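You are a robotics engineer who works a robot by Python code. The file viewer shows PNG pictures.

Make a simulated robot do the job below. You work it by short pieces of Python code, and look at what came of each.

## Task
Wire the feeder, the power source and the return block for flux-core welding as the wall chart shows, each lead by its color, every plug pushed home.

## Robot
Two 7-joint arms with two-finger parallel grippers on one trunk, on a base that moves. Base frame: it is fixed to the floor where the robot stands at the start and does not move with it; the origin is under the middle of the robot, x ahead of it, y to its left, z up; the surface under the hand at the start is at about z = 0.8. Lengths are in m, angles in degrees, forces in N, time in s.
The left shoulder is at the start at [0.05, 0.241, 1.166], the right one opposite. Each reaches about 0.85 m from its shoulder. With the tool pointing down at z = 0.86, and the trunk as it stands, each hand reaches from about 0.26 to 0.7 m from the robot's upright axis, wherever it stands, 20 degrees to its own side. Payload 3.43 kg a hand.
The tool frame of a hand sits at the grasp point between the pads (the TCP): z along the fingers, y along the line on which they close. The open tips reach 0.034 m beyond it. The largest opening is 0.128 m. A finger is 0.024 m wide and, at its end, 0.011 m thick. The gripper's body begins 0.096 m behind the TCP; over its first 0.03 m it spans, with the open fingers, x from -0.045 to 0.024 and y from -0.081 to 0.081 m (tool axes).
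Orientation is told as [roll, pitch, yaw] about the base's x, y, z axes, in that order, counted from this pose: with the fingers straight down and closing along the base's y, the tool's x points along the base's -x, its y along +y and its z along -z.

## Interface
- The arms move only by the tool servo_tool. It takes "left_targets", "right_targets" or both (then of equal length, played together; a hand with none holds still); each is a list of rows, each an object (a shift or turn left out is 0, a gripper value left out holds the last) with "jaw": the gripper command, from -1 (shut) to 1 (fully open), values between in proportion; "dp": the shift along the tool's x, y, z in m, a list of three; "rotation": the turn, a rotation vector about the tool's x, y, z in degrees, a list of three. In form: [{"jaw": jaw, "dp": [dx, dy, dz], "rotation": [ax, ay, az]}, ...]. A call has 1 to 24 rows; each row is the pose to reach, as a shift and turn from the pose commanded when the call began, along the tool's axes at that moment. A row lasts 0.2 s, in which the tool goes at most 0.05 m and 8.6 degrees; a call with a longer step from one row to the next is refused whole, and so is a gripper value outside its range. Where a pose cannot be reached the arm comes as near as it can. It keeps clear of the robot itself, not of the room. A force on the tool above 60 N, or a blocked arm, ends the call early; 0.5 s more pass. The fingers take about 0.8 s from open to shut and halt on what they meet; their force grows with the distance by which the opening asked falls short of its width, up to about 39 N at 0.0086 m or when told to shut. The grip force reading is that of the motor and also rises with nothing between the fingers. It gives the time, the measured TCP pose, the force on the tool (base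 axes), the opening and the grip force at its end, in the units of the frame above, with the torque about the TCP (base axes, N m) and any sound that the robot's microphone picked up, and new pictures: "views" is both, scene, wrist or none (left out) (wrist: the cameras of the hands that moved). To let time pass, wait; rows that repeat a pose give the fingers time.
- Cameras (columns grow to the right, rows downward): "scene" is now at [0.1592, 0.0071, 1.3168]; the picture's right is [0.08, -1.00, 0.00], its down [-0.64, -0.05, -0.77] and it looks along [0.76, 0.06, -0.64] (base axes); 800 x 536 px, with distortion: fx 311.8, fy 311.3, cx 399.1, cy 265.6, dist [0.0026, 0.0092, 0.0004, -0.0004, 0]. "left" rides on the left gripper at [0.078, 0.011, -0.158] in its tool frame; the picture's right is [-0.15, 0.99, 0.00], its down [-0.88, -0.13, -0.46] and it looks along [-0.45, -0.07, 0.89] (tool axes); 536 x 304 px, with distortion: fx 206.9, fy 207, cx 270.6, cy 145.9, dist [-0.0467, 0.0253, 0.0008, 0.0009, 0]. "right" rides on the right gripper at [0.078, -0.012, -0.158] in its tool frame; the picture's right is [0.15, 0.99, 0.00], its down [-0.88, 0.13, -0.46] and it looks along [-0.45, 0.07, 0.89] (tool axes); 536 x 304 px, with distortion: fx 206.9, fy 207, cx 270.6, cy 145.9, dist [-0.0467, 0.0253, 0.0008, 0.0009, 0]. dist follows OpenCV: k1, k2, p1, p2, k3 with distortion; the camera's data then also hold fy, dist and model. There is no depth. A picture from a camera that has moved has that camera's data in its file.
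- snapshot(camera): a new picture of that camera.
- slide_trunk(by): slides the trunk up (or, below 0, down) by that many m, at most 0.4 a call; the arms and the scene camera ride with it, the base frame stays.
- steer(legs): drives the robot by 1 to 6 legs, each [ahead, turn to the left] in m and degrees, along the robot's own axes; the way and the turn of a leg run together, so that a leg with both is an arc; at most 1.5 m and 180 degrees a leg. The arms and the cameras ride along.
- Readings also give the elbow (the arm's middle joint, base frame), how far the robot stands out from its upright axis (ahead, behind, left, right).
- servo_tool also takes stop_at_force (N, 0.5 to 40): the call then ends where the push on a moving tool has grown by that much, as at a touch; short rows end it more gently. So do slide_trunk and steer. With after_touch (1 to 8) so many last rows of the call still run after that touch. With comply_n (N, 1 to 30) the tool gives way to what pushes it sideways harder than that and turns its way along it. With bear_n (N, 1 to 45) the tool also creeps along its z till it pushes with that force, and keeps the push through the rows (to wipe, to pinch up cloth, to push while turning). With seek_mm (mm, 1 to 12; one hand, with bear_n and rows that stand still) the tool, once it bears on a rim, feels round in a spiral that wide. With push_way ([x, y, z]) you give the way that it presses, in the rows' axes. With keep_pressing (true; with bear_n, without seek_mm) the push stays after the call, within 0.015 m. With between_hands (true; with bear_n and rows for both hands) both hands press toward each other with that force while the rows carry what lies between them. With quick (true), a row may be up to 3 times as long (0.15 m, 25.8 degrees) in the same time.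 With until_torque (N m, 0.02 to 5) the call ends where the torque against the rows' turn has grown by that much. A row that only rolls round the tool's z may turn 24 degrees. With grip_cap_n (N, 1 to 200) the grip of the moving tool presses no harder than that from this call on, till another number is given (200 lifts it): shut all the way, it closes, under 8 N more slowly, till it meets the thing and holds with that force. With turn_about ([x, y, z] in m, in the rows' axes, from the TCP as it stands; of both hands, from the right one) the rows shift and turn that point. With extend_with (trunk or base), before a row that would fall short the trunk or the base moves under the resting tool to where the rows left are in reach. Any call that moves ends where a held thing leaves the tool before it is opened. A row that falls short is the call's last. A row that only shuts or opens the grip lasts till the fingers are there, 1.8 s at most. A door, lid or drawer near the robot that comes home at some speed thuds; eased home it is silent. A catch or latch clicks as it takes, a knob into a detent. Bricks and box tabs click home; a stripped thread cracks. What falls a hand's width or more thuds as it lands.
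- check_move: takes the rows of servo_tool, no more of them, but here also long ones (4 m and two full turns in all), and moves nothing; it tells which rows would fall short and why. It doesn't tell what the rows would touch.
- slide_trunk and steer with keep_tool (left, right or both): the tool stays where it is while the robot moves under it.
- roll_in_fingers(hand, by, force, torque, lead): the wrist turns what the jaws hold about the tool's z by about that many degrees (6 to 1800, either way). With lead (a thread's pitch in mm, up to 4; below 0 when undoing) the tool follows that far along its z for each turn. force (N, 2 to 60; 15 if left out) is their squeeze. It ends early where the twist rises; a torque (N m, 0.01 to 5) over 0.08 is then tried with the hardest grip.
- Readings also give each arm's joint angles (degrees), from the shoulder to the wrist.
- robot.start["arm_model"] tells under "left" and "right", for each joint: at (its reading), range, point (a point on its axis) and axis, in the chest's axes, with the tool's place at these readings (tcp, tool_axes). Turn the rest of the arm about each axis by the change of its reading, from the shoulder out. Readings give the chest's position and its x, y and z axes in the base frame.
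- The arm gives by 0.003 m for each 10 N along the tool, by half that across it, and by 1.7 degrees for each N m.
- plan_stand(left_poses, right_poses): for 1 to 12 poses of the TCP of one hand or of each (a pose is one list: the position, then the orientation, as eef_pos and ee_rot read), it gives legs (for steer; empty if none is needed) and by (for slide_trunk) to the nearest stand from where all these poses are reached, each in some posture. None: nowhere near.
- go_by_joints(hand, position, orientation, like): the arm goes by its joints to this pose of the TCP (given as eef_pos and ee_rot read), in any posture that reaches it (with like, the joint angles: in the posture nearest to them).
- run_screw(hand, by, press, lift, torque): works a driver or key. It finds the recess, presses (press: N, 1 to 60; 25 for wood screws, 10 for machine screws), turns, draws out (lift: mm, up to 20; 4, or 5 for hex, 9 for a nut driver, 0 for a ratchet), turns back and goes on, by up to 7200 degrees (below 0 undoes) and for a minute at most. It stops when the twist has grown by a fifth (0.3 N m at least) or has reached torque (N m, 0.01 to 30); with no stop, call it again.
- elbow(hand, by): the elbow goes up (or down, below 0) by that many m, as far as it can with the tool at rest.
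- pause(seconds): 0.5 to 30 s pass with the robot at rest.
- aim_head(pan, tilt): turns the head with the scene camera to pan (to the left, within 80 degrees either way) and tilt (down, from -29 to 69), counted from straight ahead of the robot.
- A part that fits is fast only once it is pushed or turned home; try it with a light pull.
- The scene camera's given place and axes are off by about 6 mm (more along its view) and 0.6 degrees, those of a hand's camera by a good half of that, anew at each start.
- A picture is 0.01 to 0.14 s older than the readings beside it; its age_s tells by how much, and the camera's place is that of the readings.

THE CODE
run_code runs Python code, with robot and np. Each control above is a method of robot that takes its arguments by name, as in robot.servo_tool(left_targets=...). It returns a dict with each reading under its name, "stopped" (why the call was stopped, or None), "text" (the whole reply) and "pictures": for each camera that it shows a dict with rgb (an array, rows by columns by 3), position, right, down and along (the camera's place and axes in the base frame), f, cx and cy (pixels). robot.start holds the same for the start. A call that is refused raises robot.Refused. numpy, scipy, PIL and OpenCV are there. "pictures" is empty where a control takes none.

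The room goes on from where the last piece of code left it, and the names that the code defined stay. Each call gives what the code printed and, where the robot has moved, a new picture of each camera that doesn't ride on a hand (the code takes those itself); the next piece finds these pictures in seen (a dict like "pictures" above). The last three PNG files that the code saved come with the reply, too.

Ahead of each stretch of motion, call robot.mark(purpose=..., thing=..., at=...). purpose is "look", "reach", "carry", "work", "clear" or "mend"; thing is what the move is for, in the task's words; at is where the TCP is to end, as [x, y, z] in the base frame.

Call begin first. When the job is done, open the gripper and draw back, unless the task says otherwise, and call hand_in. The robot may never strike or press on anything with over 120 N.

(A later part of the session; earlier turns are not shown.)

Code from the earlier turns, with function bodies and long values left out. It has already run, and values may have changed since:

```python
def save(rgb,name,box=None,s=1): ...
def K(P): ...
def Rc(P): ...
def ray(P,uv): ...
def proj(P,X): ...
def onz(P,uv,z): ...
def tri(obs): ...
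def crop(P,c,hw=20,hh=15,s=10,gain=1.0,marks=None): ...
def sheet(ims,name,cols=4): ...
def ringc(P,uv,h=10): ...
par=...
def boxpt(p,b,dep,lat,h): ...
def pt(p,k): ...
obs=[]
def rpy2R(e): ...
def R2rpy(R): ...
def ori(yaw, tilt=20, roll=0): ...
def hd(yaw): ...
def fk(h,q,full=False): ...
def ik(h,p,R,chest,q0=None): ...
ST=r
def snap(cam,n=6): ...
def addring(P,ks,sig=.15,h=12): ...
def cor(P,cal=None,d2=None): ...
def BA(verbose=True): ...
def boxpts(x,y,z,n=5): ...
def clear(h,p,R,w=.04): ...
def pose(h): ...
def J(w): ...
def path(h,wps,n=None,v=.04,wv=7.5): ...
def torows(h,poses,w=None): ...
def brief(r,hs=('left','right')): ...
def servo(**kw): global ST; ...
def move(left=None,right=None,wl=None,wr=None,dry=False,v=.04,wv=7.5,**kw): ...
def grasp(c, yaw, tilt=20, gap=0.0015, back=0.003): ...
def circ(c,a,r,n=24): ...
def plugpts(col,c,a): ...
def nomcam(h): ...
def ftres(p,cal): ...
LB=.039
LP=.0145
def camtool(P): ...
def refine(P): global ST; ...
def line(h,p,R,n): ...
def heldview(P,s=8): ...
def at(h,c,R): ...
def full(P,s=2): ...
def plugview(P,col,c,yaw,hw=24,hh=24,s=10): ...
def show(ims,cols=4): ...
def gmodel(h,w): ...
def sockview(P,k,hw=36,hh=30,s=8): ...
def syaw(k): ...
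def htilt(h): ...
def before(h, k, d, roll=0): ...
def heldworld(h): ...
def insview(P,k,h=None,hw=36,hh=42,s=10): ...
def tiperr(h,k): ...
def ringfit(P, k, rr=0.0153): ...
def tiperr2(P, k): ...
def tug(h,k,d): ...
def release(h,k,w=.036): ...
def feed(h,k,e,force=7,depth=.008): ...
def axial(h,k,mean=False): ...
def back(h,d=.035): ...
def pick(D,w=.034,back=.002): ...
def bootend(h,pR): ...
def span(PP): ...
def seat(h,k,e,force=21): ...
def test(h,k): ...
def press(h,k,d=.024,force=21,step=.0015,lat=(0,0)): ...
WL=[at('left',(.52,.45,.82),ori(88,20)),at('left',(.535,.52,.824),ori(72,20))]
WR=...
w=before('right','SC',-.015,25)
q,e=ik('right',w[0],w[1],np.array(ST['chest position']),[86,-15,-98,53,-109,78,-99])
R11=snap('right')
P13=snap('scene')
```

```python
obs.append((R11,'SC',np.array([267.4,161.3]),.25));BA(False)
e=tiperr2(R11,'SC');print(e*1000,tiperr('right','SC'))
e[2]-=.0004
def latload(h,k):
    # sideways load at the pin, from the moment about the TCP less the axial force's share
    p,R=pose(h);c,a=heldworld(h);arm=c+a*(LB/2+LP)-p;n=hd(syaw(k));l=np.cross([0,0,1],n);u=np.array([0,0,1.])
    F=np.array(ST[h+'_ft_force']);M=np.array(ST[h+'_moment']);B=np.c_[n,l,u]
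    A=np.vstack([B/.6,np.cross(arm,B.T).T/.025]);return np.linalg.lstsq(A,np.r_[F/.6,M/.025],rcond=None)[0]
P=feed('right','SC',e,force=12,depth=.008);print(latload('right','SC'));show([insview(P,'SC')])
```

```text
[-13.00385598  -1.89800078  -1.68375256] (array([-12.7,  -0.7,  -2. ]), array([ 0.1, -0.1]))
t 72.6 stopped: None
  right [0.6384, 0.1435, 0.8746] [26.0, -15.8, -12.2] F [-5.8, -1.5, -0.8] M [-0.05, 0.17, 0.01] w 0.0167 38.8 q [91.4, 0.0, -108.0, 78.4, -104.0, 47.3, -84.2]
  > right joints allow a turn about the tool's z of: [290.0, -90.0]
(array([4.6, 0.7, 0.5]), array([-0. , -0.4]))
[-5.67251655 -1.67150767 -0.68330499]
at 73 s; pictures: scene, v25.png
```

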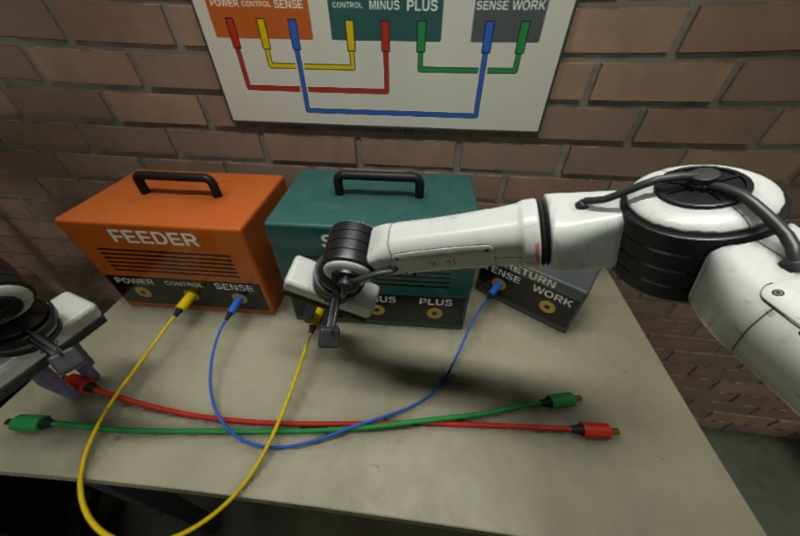

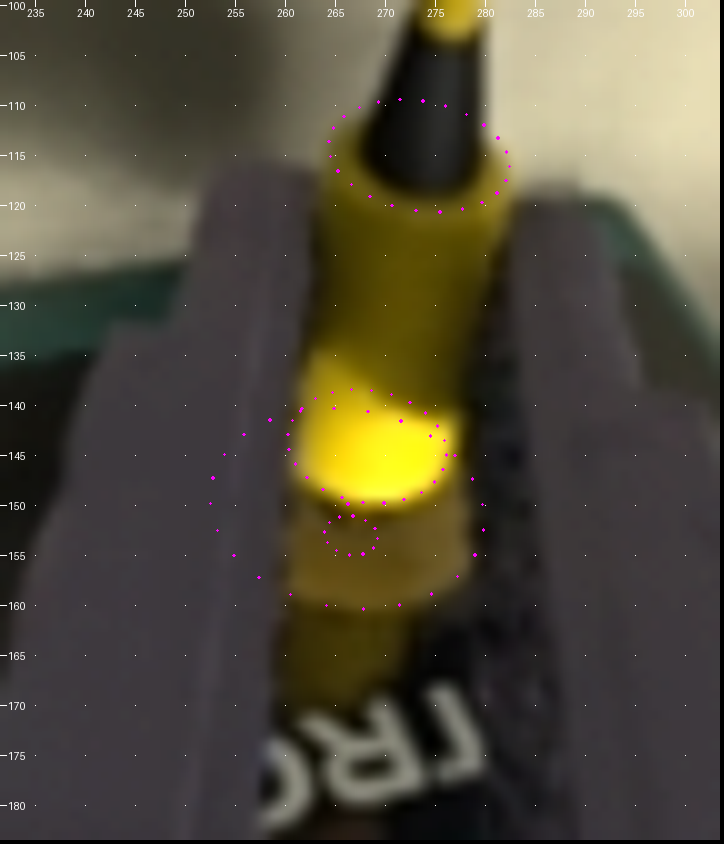

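```python
def test(h,k):
    f=latload(h,k)[0];kk=2.0 if h=='left' else 1.6
    P=tug(h,k,(max(-f,0)+3.8)/kk*.001);f=axial(h,k,True);print('pull',round(f,1));return f>2
def finish(h,k,force=20,d=.0255,w=.04):
    f=latload(h,k);P=press(h,k,d,force=force,lat=np.clip(f[1:]*.0003,-.0012,.0012))
    ok='snap' in ST['text']
    if ok: ok=test(h,k)
    if ok: release(h,k,w)
    P=snap(h);refine(P);print('OK' if ok else 'NOT DONE');return P
R12=finish('right','SC');P14=snap('scene')
rR=onz(cor(P14),(595,430.3),.811);print(rR)
show([insview(R12,'SC',s=8),plugview(P14,'r',rR,-94,28,16),crop(P14,(350,420),310,116,3,1.4)])
```

```text
t 76.0 stopped: stopped in row 14 (right hand): the force on the tool changed by as much as was asked; the commanded pose now lies on the row's line, as far along as the tool got
  right [0.65, 0.1424, 0.8752] [25.5, -15.7, -11.8] F [-5.7, -4.0, 2.4] M [-0.09, -0.01, -0.09] w 0.0167 38.8 q [90.8, -0.6, -107.4, 75.3, -101.8, 47.7, -88.0]
  > right joints allow a turn about the tool's z of: [290.0, -80.0]
  > heard: snap
  > stopped in row 14 (right hand): the force on the tool changed by as much as was asked; the commanded pose now lies on the row's line, as far along as the tool got
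(array([16. ,  0.5,  0.7]), array([ 0.2, -0.6]))
t 77.0 stopped: None
  right [0.6481, 0.1426, 0.8739] [26.1, -16.4, -12.1] F [5.4, -1.1, -0.8] M [-0.02, -0.1, -0.08] w 0.0167 39.2 q [91.0, -0.1, -107.9, 76.8, -104.0, 46.9, -85.6]
  > left_mean force: [-0.03, -0.17, -0.56]
  > right_mean force: [5.64, -0.32, -0.93]
  > right joints allow a turn about the tool's z of: [290.0, -90.0]
(array([14.5,  0.6,  0.6]), array([-0. ,  0.3]))
pull 5.6
t 78.2 stopped: None
  right [0.6475, 0.1435, 0.8734] [26.0, -16.3, -12.1] F [0.7, 0.7, -0.2] M [0.0, -0.05, 0.02] w 0.0394 0.1 q [91.0, -0.2, -107.9, 76.8, -103.9, 47.0, -85.6]
  > left_mean force: [-0.02, -0.08, -0.66]
  > right_mean force: [0.54, 0.18, -0.47]
  > right joints allow a turn about the tool's z of: [290.0, -80.0]
OK
[ 0.46726152 -0.29698624  0.811     ]
at 78 s; pictures: scene, v26.png
```

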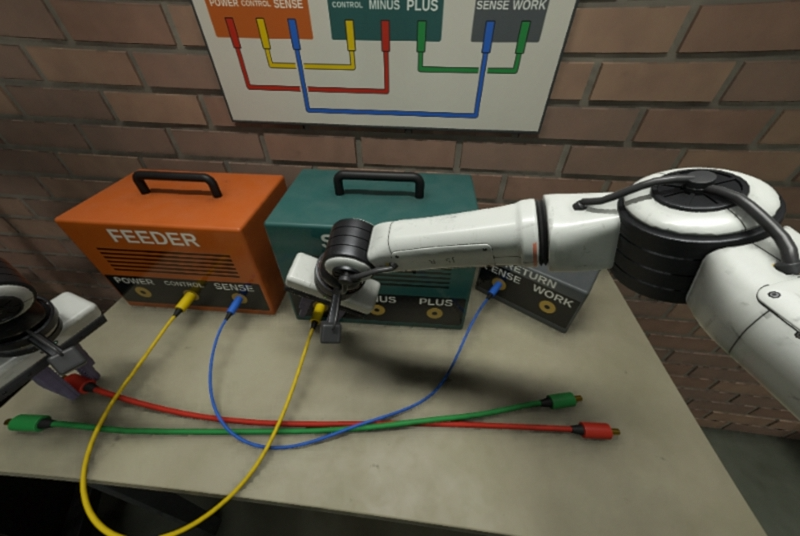

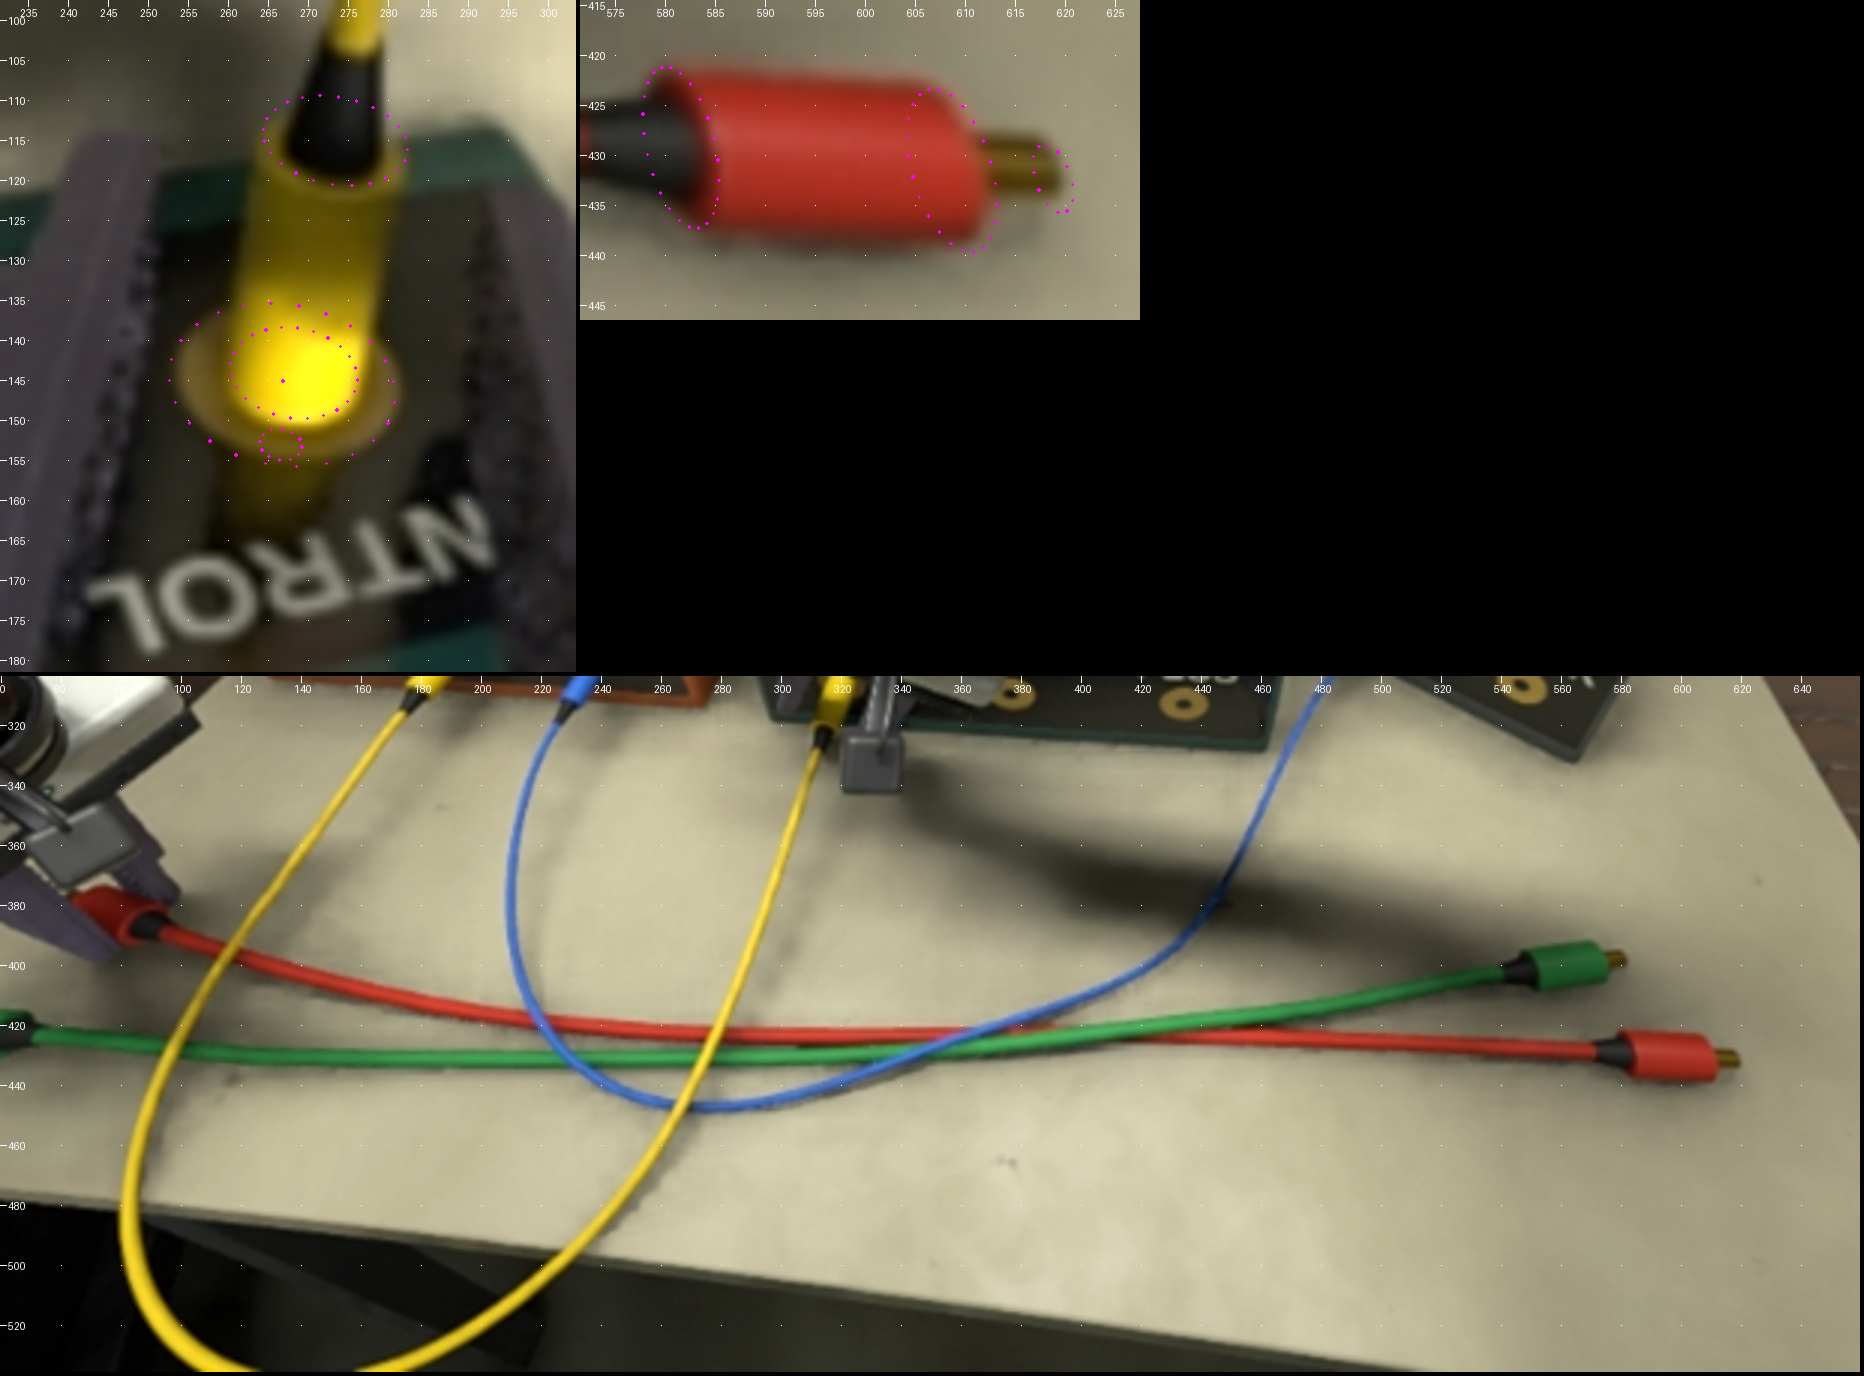

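```python
gR=onz(cor(P14),(561.7,400),.811);print(gR)
gr=grasp(gR,-85,20,back=.002)
WR=[back('right',.04),(np.array([.555,-.05,.945]),ori(-42,19,12)),(gr[0]+[0,0,.04],gr[1])]
PP=move(right=WR,wr=.035,dry=True)
robot.mark(purpose="reach",thing="green lead, right plug (it lies across the red lead)",at=gr[0].tolist())
r=move(right=WR,wr=.035)
R13=snap('right');refine(R13)
show([plugview(R13,'g',gR,-85,50,34),plugview(P14,'g',gR,-85,28,16)])
```

```text
[ 0.51278011 -0.26515922  0.811     ]
right rows 14 min clearance (np.float64(0.0146), 'fingS') at row 0
every row is in reach
right rows 14 min clearance (np.float64(0.0146), 'fingS') at row 0
t 81.5 stopped: None
  right [0.5098, -0.2528, 0.8784] [-0.2, -19.9, -84.8] F [-0.3, -0.3, -0.7] M [-0.01, 0.03, -0.01] w 0.0343 0.2 q [106.3, 40.8, -122.1, 118.4, -95.9, 84.3, -19.5]
  > right joints allow a turn about the tool's z of: [190.0, -150.0]
at 81 s; pictures: scene, v27.png
```

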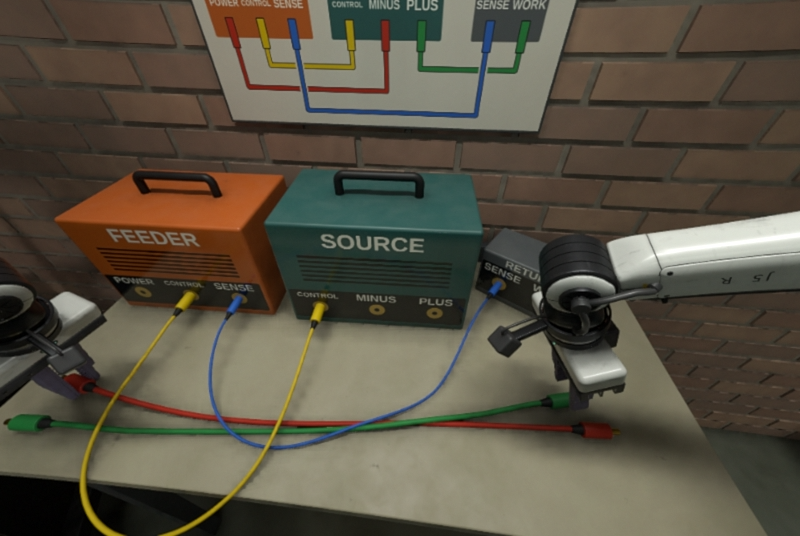

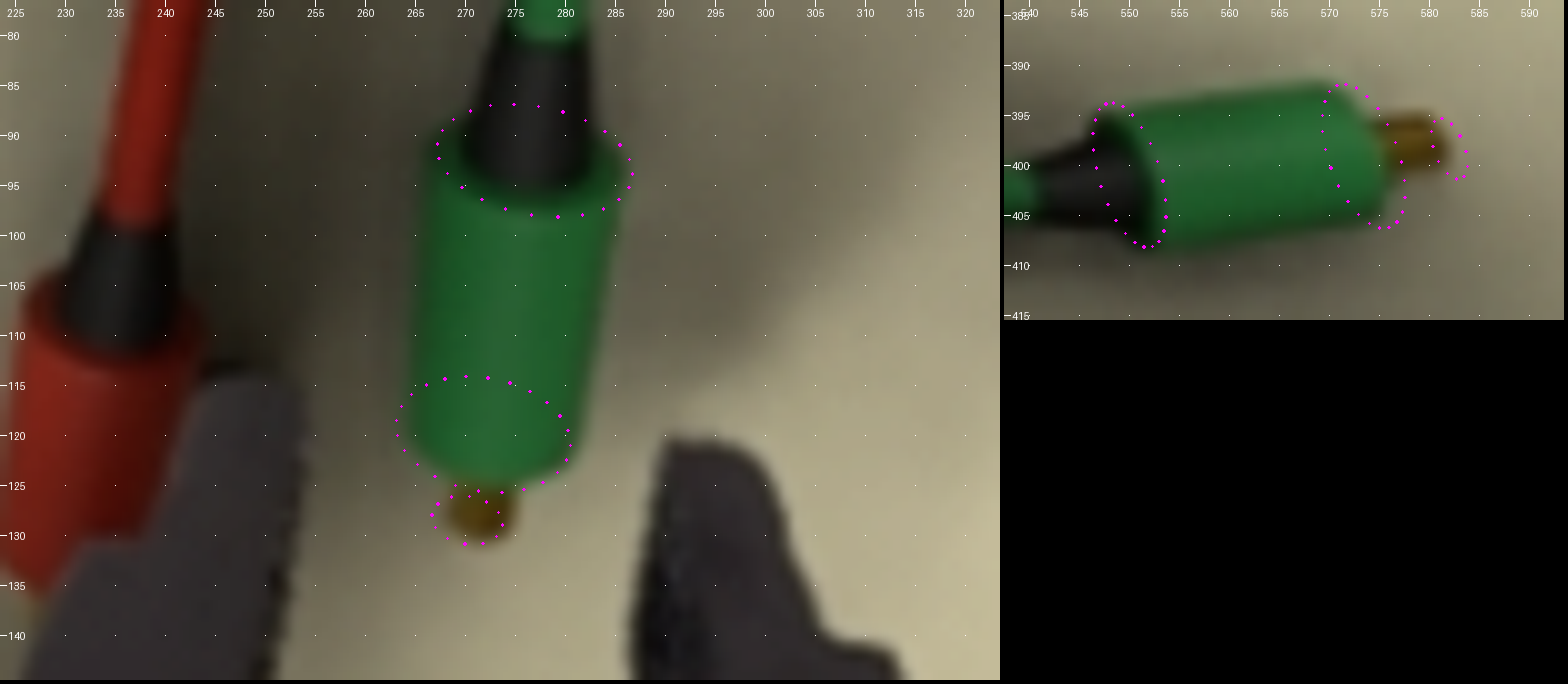

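```python
cr=onz(cor(R13),proj(cor(R13),gR)+[0,-.5],par['zt']+.0107)
pick({'right':('g',cr,-83,20)},w=.0343,back=.002)
assert ST['right_width']>.018
WL=[at('left',(.575,.53,.845),ori(42,20)),at('left',(.635,.524,.851),ori(8,20)),before('left','FP',.012)]
WR=[at('right',(.51,-.26,.86),ori(-86,20)),at('right',(.435,-.255,.865),ori(-96,20)),at('right',(.42,-.26,.83),ori(-98,20)),at('right',(.42,-.26,.8125),ori(-98,htilt('right')))]
PP=move(left=WL,right=WR,dry=True,v=.03)
```

```text
t 83.5 stopped: None
  right [0.5101, -0.2526, 0.8372] [0.2, -20.3, -83.3] F [0.6, -0.2, -0.5] M [-0.01, 0.01, -0.02] w 0.0343 0.1 q [101.0, 39.2, -124.4, 116.6, -102.0, 80.7, -18.3]
  > right joints allow a turn about the tool's z of: [190.0, -150.0]
t 84.3 stopped: None
  right [0.5101, -0.2525, 0.8372] [0.2, -20.3, -83.3] F [0.5, 0.0, 0.2] M [-0.04, -0.03, 0.02] w 0.0206 39.2 q [101.0, 39.2, -124.4, 116.6, -102.0, 80.7, -18.4]
  > left_mean force: [0.08, 0.39, -0.51]
  > right_mean force: [-0.03, -0.16, 0.01]
  > right joints allow a turn about the tool's z of: [190.0, -150.0]
right [-0.00153884  0.          0.02832178] [-0.93849302 -0.00108478  0.3452965 ]
left rows 12 min clearance (np.float64(0.0336), 'fingF') at row 11
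right rows 12 min clearance (np.float64(0.0998), 'bodyS') at row 2
every row is in reach
at 84 s; pictures: scene, v28.png
```

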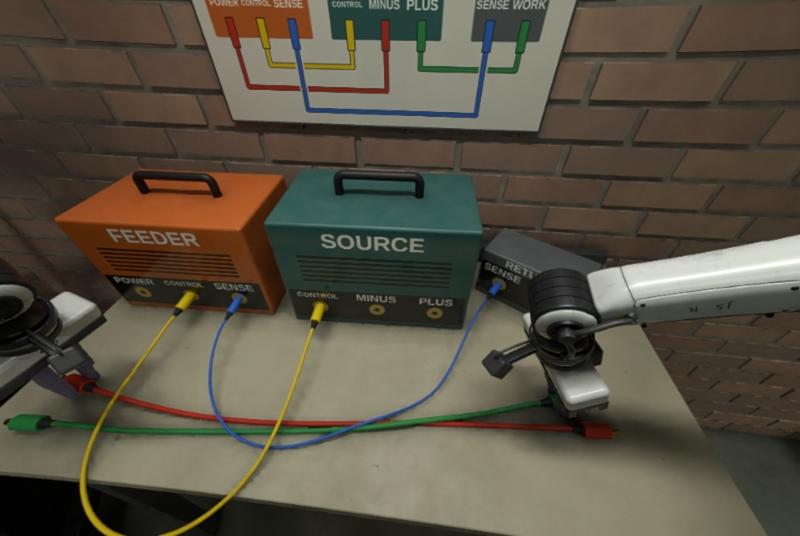

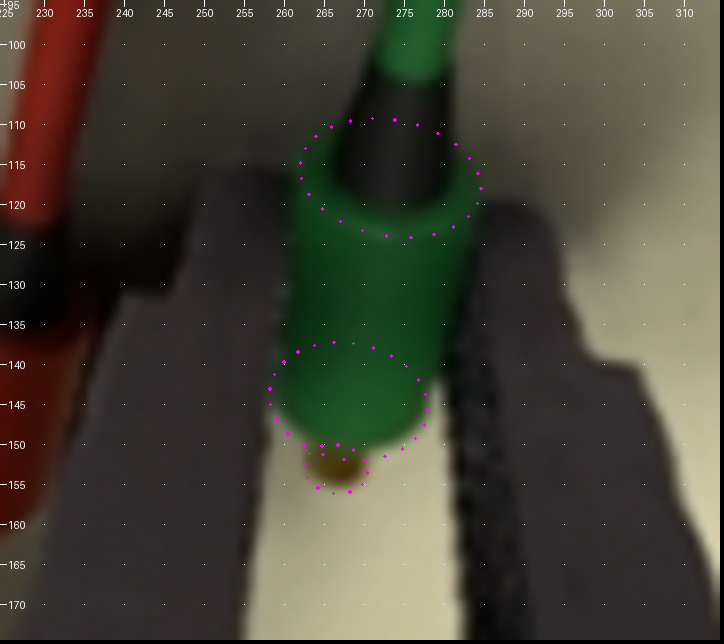

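```python
WR[-1]=at('right',(.42,-.26,.813),ori(-98,htilt('right')))
robot.mark(purpose="carry",thing="red lead to the feeder's POWER socket; green lead off the red one",at=WL[-1][0].tolist())
r=move(left=WL,right=WR,v=.03)
L13=snap('left');refine(L13);P15=snap('scene');R14=snap('right');refine(R14)
print(tiperr('left','FP'),tiperr2(L13,'FP')*1000,heldworld('right'))
show([insview(L13,'FP'),full(L13),insview(P15,'FP','left',32,26),full(R14)])
```

```text
left rows 12 min clearance (np.float64(0.0336), 'fingF') at row 11
right rows 12 min clearance (np.float64(0.0998), 'bodyS') at row 2
t 87.1 stopped: None
  left [0.6619, 0.5215, 0.8759] [-0.3, -20.1, -4.9] F [-0.5, -0.8, -1.2] M [-0.02, -0.01, 0.04] w 0.0208 39.1 q [100.0, 69.7, -117.1, 75.1, 99.1, -53.8, -2.1]
  right [0.4227, -0.2522, 0.8395] [-0.2, -19.9, -97.6] F [0.0, 0.4, -1.2] M [-0.01, -0.02, 0.03] w 0.0206 38.9 q [101.4, 41.8, -126.2, 130.0, -100.1, 82.5, 5.5]
  > left joints allow a turn about the tool's z of: [170.0, -170.0]
  > right joints allow a turn about the tool's z of: [170.0, -180.0]
(array([-10.7,  -0.1,   1.3]), array([-0.2,  0.1])) [-10.84304378  -0.83516618   1.0250828 ] (array([ 0.42115216, -0.26227432,  0.81354958]), array([-0.13407724, -0.9909552 , -0.00557501]))
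at 87 s; pictures: scene, v29.png
```

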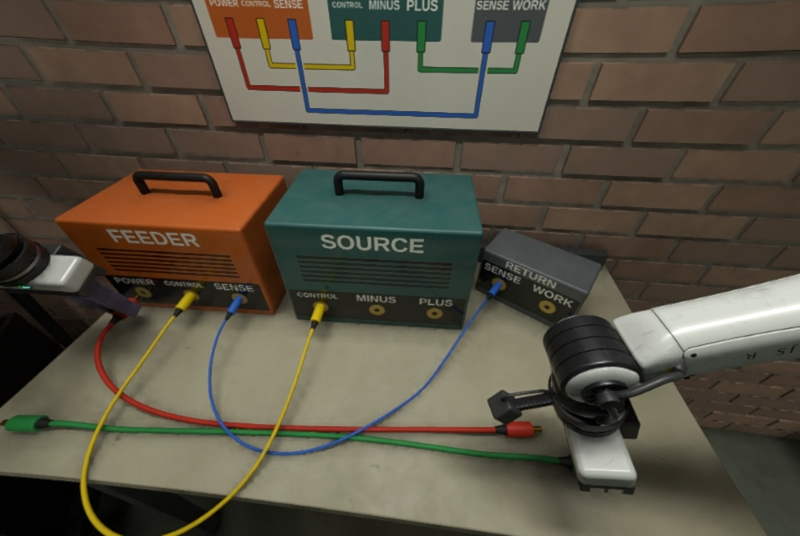

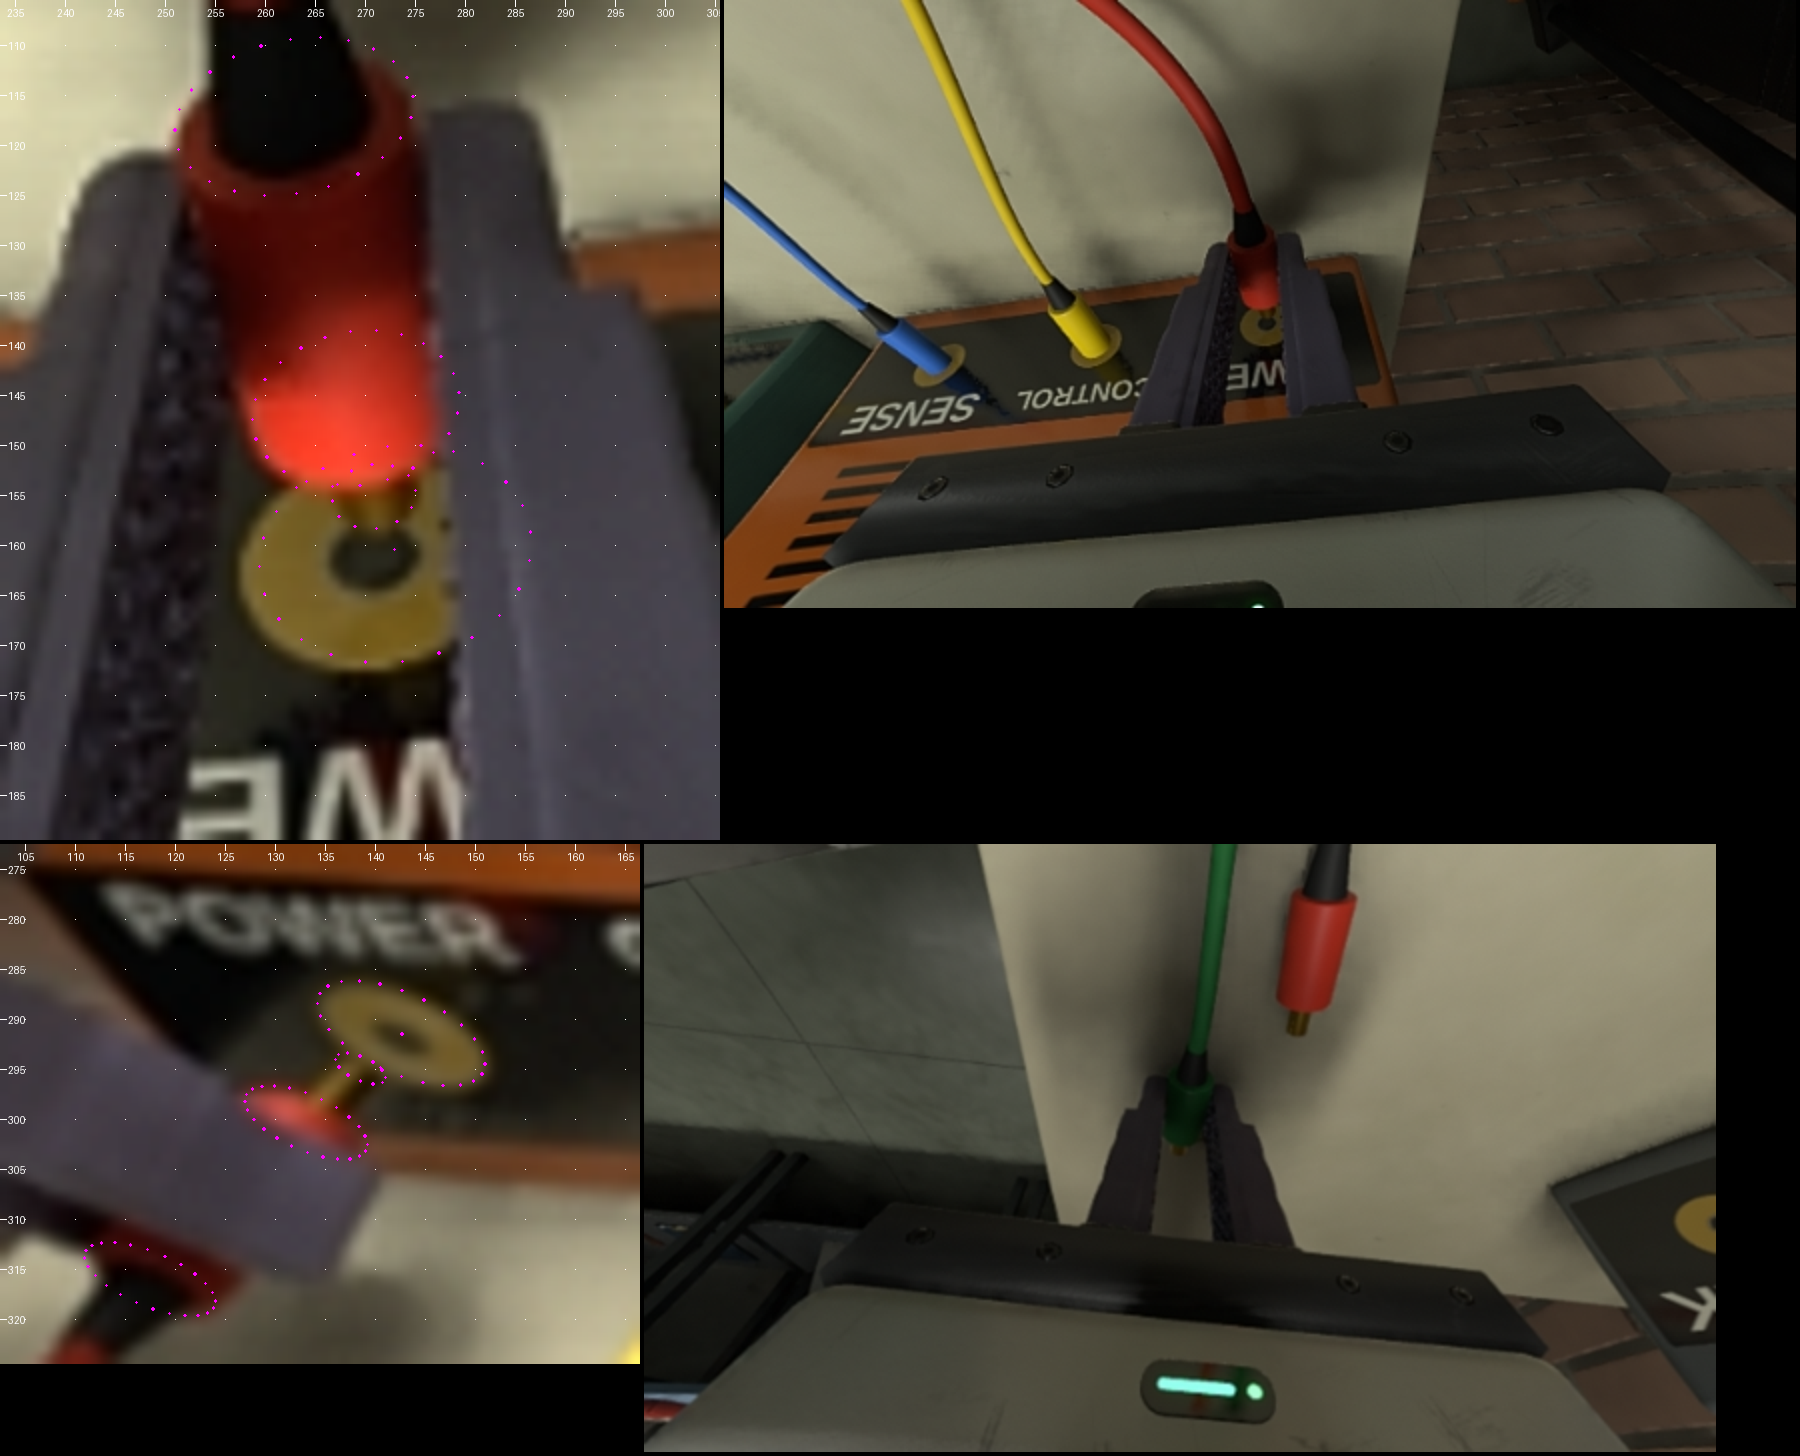

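```python
obs.append((L13,'FP',np.array([271.0,161.3]),.25));BA(False)
e=tiperr2(L13,'FP');print(e*1000,tiperr('left','FP'));e[2]-=.0009
P=feed('left','FP',e,force=12,depth=.008);print(latload('left','FP'))
if tiperr('left','FP')[0][0]>3 and not ST['stopped']: P=finish('left','FP',force=22,d=.027)
show([insview(P,'FP')])
```

```text
[-10.80569071   1.21579834   0.31990605] (array([-10.4,   0.5,   1.1]), array([-0.2,  0.1]))
t 89.0 stopped: None
  left [0.6759, 0.5184, 0.8767] [-0.2, -19.6, -4.8] F [-6.2, 0.4, 1.0] M [-0.05, 0.03, 0.06] w 0.0208 38.9 q [98.4, 66.3, -116.2, 71.0, 100.6, -54.2, -2.8]
  > left joints allow a turn about the tool's z of: [170.0, -180.0]
(array([ 3.5, -0.2,  0.8]), array([-0. , -0.3]))
[-5.67154117  0.24588734  1.91434282]
t 92.8 stopped: stopped in row 16 (left hand): the force on the tool changed by as much as was asked; the commanded pose now lies on the row's line, as far along as the tool got
  left [0.6867, 0.5178, 0.8763] [-0.3, -18.8, -4.8] F [-4.4, 0.3, 1.3] M [0.04, 0.01, 0.05] w 0.0208 38.4 q [97.0, 63.8, -114.6, 67.1, 101.9, -55.7, -4.4]
  > left joints allow a turn about the tool's z of: [170.0, -180.0]
  > heard: snap
  > stopped in row 16 (left hand): the force on the tool changed by as much as was asked; the commanded pose now lies on the row's line, as far along as the tool got
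(array([14.3,  0.1,  1.2]), array([-0. , -1.2]))
t 94.0 stopped: None
  left [0.6864, 0.5183, 0.8768] [-0.1, -19.8, -4.5] F [2.0, 2.0, -2.7] M [0.05, 0.02, 0.11] w 0.0208 39.1 q [97.2, 64.8, -114.7, 68.9, 100.7, -54.4, -3.1]
  > left_mean force: [1.78, 1.13, -2.7]
  > right_mean force: [0.1, -0.25, -0.89]
  > left joints allow a turn about the tool's z of: [170.0, -180.0]
(array([14.4, -0.2,  1.2]), array([ 0.2, -0.1]))
pull 1.7
NOT DONE
at 94 s; pictures: scene, v30.png
```

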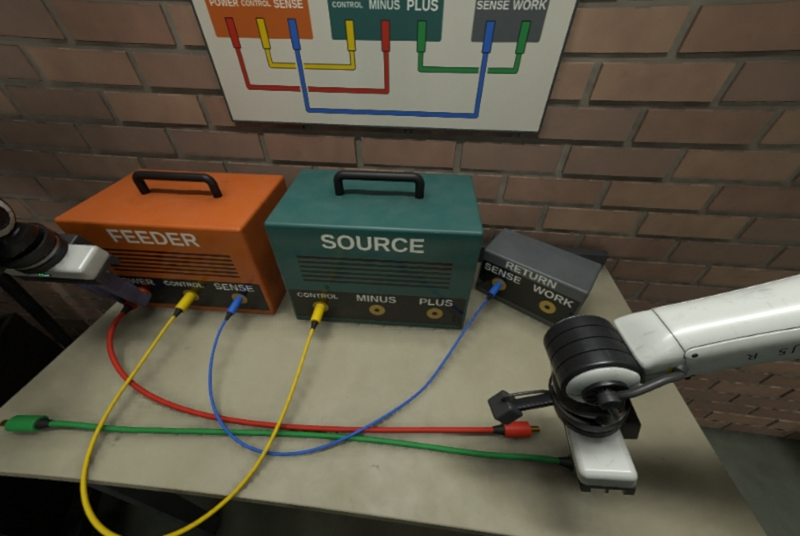

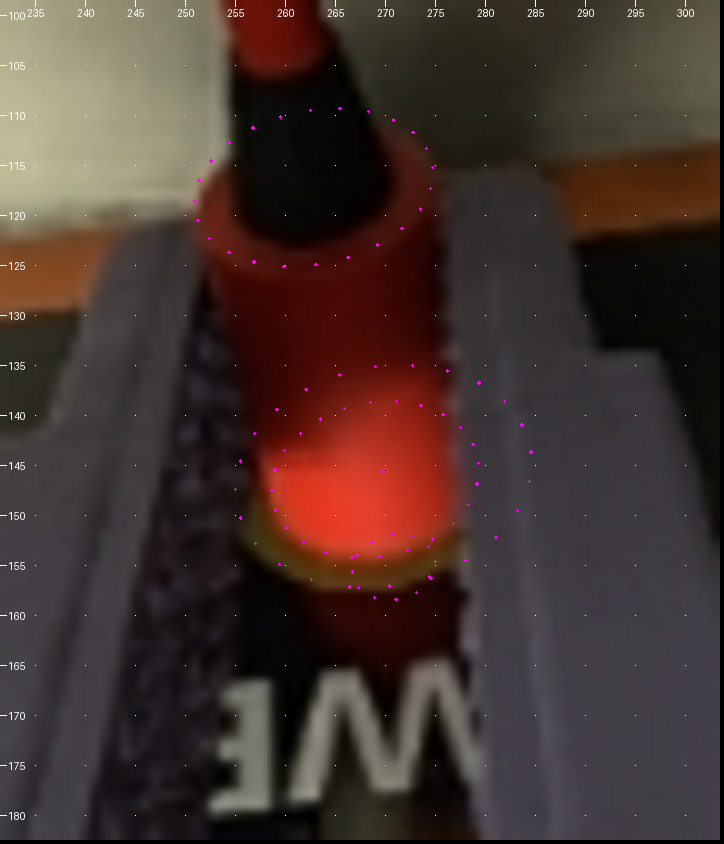

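```python
P=tug('left','FP',.0013);f=axial('left','FP',True);print('pull',f);assert f>2.3
robot.mark(purpose="clear",thing="red plug in feeder POWER; green plug on the bench",at=pose('left')[0].tolist())
r=servo(left_targets=[{'jaw':J(.04)}]*4,right_targets=[{'jaw':J(.036),'dp':(pose('right')[1].T@[0,0,-.0012]).tolist()}]*4)
P16=snap('scene');L14=snap('left');refine(L14);R15=snap('right');refine(R15)
gL=onz(cor(P16),(25,424),.811);rR=onz(cor(P16),(516.5,429.5),.811);print(gL,rR)
show([plugview(P16,'g',gL,87,28,16),plugview(P16,'r',rR,-90,28,16),plugview(R15,'r',rR,-90,50,55,6),insview(L14,'FP',s=7),heldview(R15,6)])
```

```text
t 95.0 stopped: None
  left [0.6863, 0.5184, 0.8766] [0.1, -20.0, -4.7] F [4.3, 2.3, -4.0] M [0.1, 0.01, 0.19] w 0.0208 38.9 q [97.2, 65.0, -114.7, 69.2, 100.5, -54.2, -3.0]
  > left_mean force: [4.44, 2.59, -2.93]
  > right_mean force: [-0.36, 0.55, -0.84]
  > left joints allow a turn about the tool's z of: [170.0, -180.0]
(array([14. , -0. ,  1.2]), array([0.2, 0. ]))
pull 4.202756244735864
t 96.3 stopped: None
  left [0.6861, 0.5182, 0.8771] [0.1, -20.0, -4.7] F [0.5, -0.6, 1.0] M [0.01, 0.01, 0.01] w 0.0395 0.0 q [97.1, 64.9, -114.5, 69.0, 100.5, -54.3, -2.9]
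  right [0.4225, -0.2509, 0.8389] [-0.2, -19.9, -97.5] F [0.2, 0.4, -0.5] M [-0.03, -0.01, 0.0] w 0.0355 0.1 q [101.2, 41.8, -126.3, 130.0, -100.2, 82.5, 5.5]
  > left_mean force: [0.07, 0.09, 0.14]
  > right_mean force: [-0.05, 0.07, 0.15]
  > left joints allow a turn about the tool's z of: [170.0, -180.0]
  > right joints allow a turn about the tool's z of: [170.0, -180.0]
[0.47884682 0.55935803 0.811     ] [ 0.46733585 -0.17987625  0.811     ]
at 96 s; pictures: scene, v31.png
```

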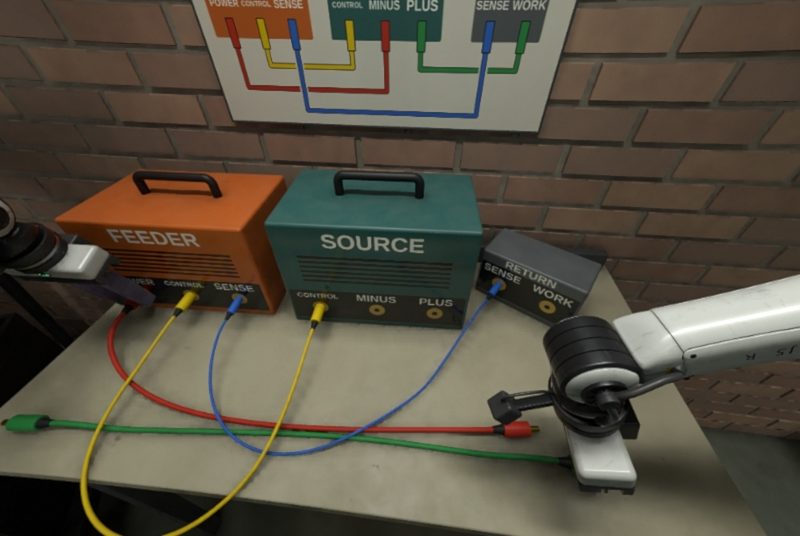

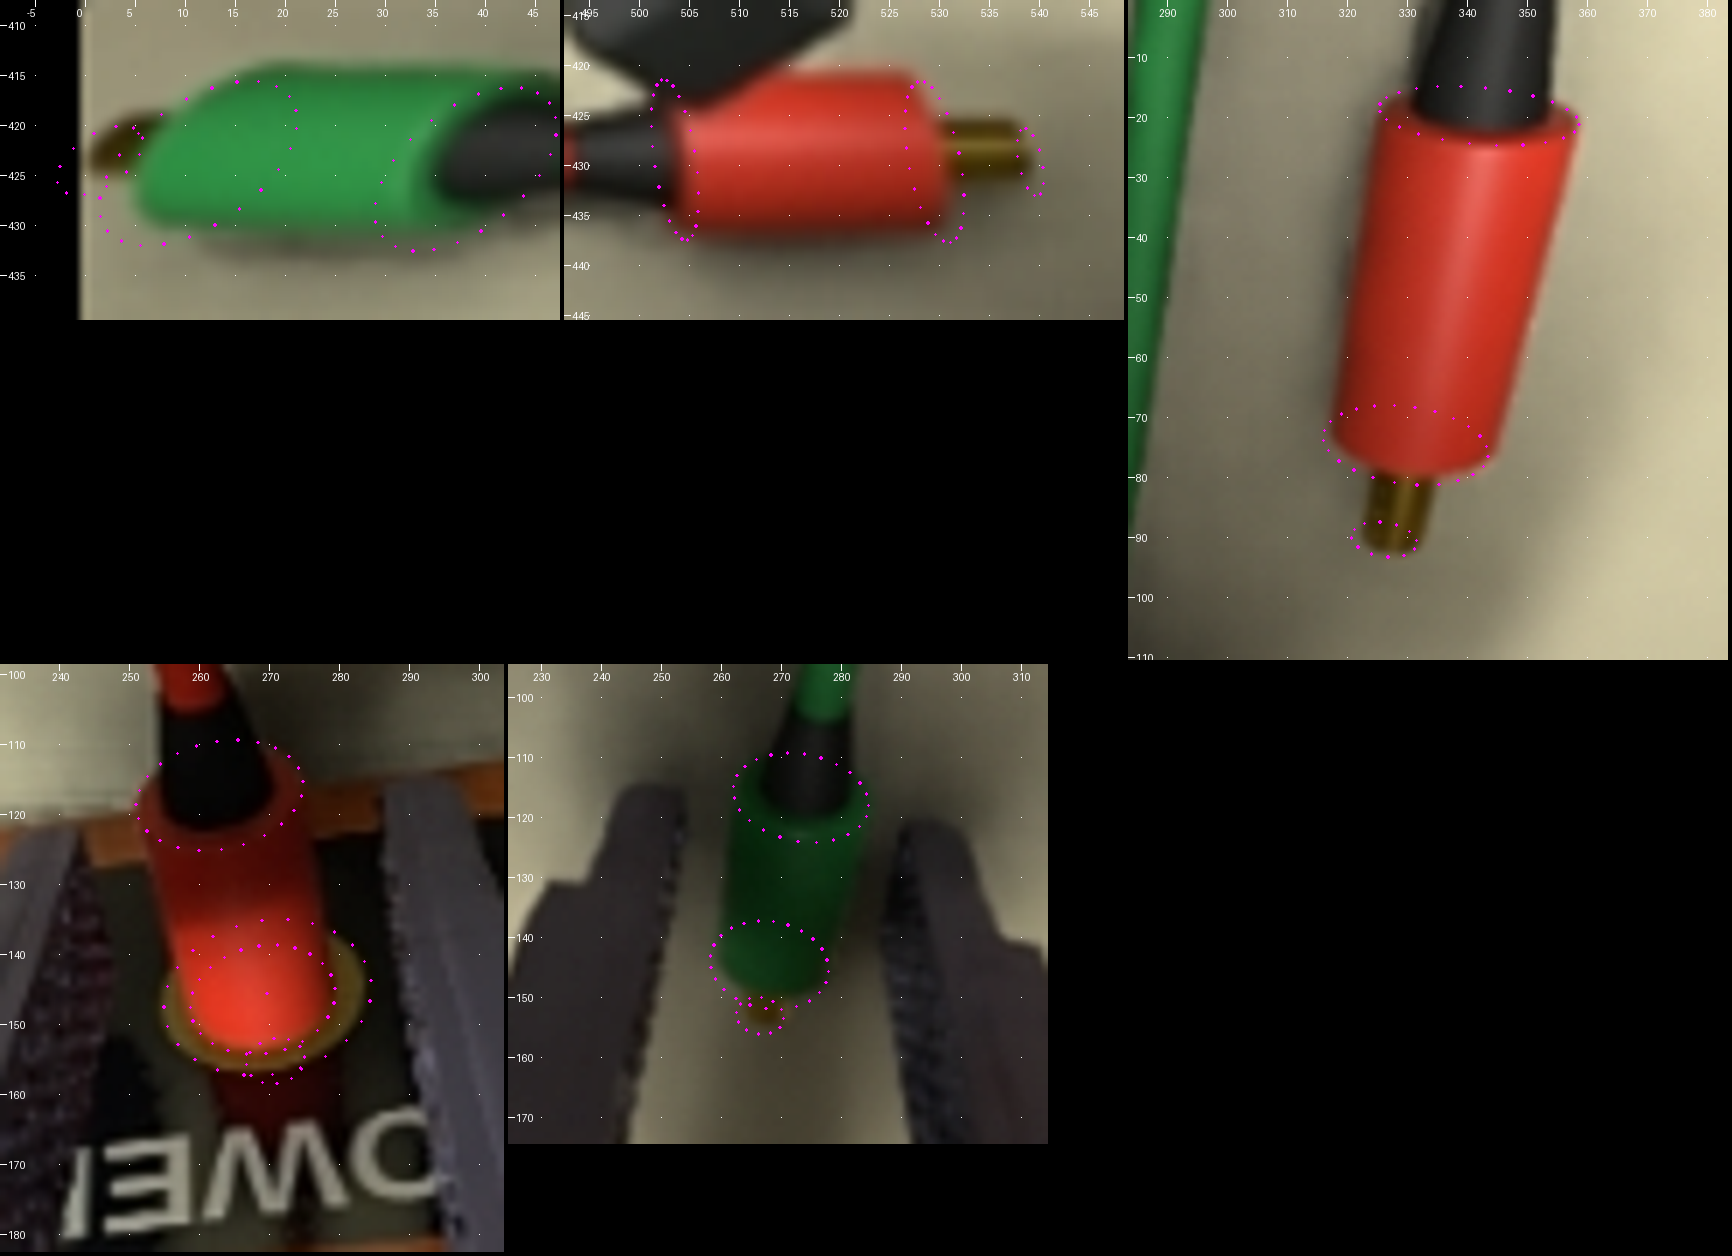

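```python
gL=onz(cor(P16),(27.3,422.5),.811);rR=rR+[.0004,.0005,0]
gl=grasp(gL,89,20,back=.002);gr=grasp(rR,-89,20,back=.002)
WL=[back('left'),(np.array([.59,.535,.925]),ori(35,20)),(gl[0]+[0,0,.04],gl[1])]
WR=[(pose('right')[0]+[0,.006,.035],pose('right')[1]),(gr[0]+[0,0,.04],gr[1])]
PP=move(left=WL,right=WR,wl=.04,wr=.036,dry=True)
robot.mark(purpose="reach",thing="red lead, right plug, and green lead, left plug",at=gr[0].tolist())
r=move(left=WL,right=WR,wl=.04,wr=.036)
L15=snap('left');refine(L15);R16=snap('right');refine(R16)
show([plugview(L15,'g',gL,89,40,32),plugview(R16,'r',rR,-89,48,32)])
```

```text
left rows 15 min clearance (np.float64(0.0124), 'fingF') at row 0
right rows 15 min clearance (np.float64(0.1253), 'bodyS') at row 14
every row is in reach
left rows 15 min clearance (np.float64(0.0124), 'fingF') at row 0
right rows 15 min clearance (np.float64(0.1253), 'bodyS') at row 14
t 99.8 stopped: None
  left [0.4784, 0.5451, 0.8782] [0.2, -20.0, 88.6] F [0.1, 0.3, -0.3] M [-0.02, 0.0, -0.03] w 0.0395 0.1 q [100.8, 88.4, -113.3, 108.9, 67.4, -85.4, 112.2]
  right [0.4685, -0.167, 0.8778] [0.0, -19.9, -89.0] F [0.4, -0.2, 0.0] M [0.01, -0.01, 0.03] w 0.0355 0.0 q [102.9, 26.0, -116.9, 119.4, -90.1, 86.0, -0.4]
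  > left joints allow a turn about the tool's z of: [280.0, -60.0]
  > right joints allow a turn about the tool's z of: [170.0, -170.0]
at 100 s; pictures: scene, v32.png
```

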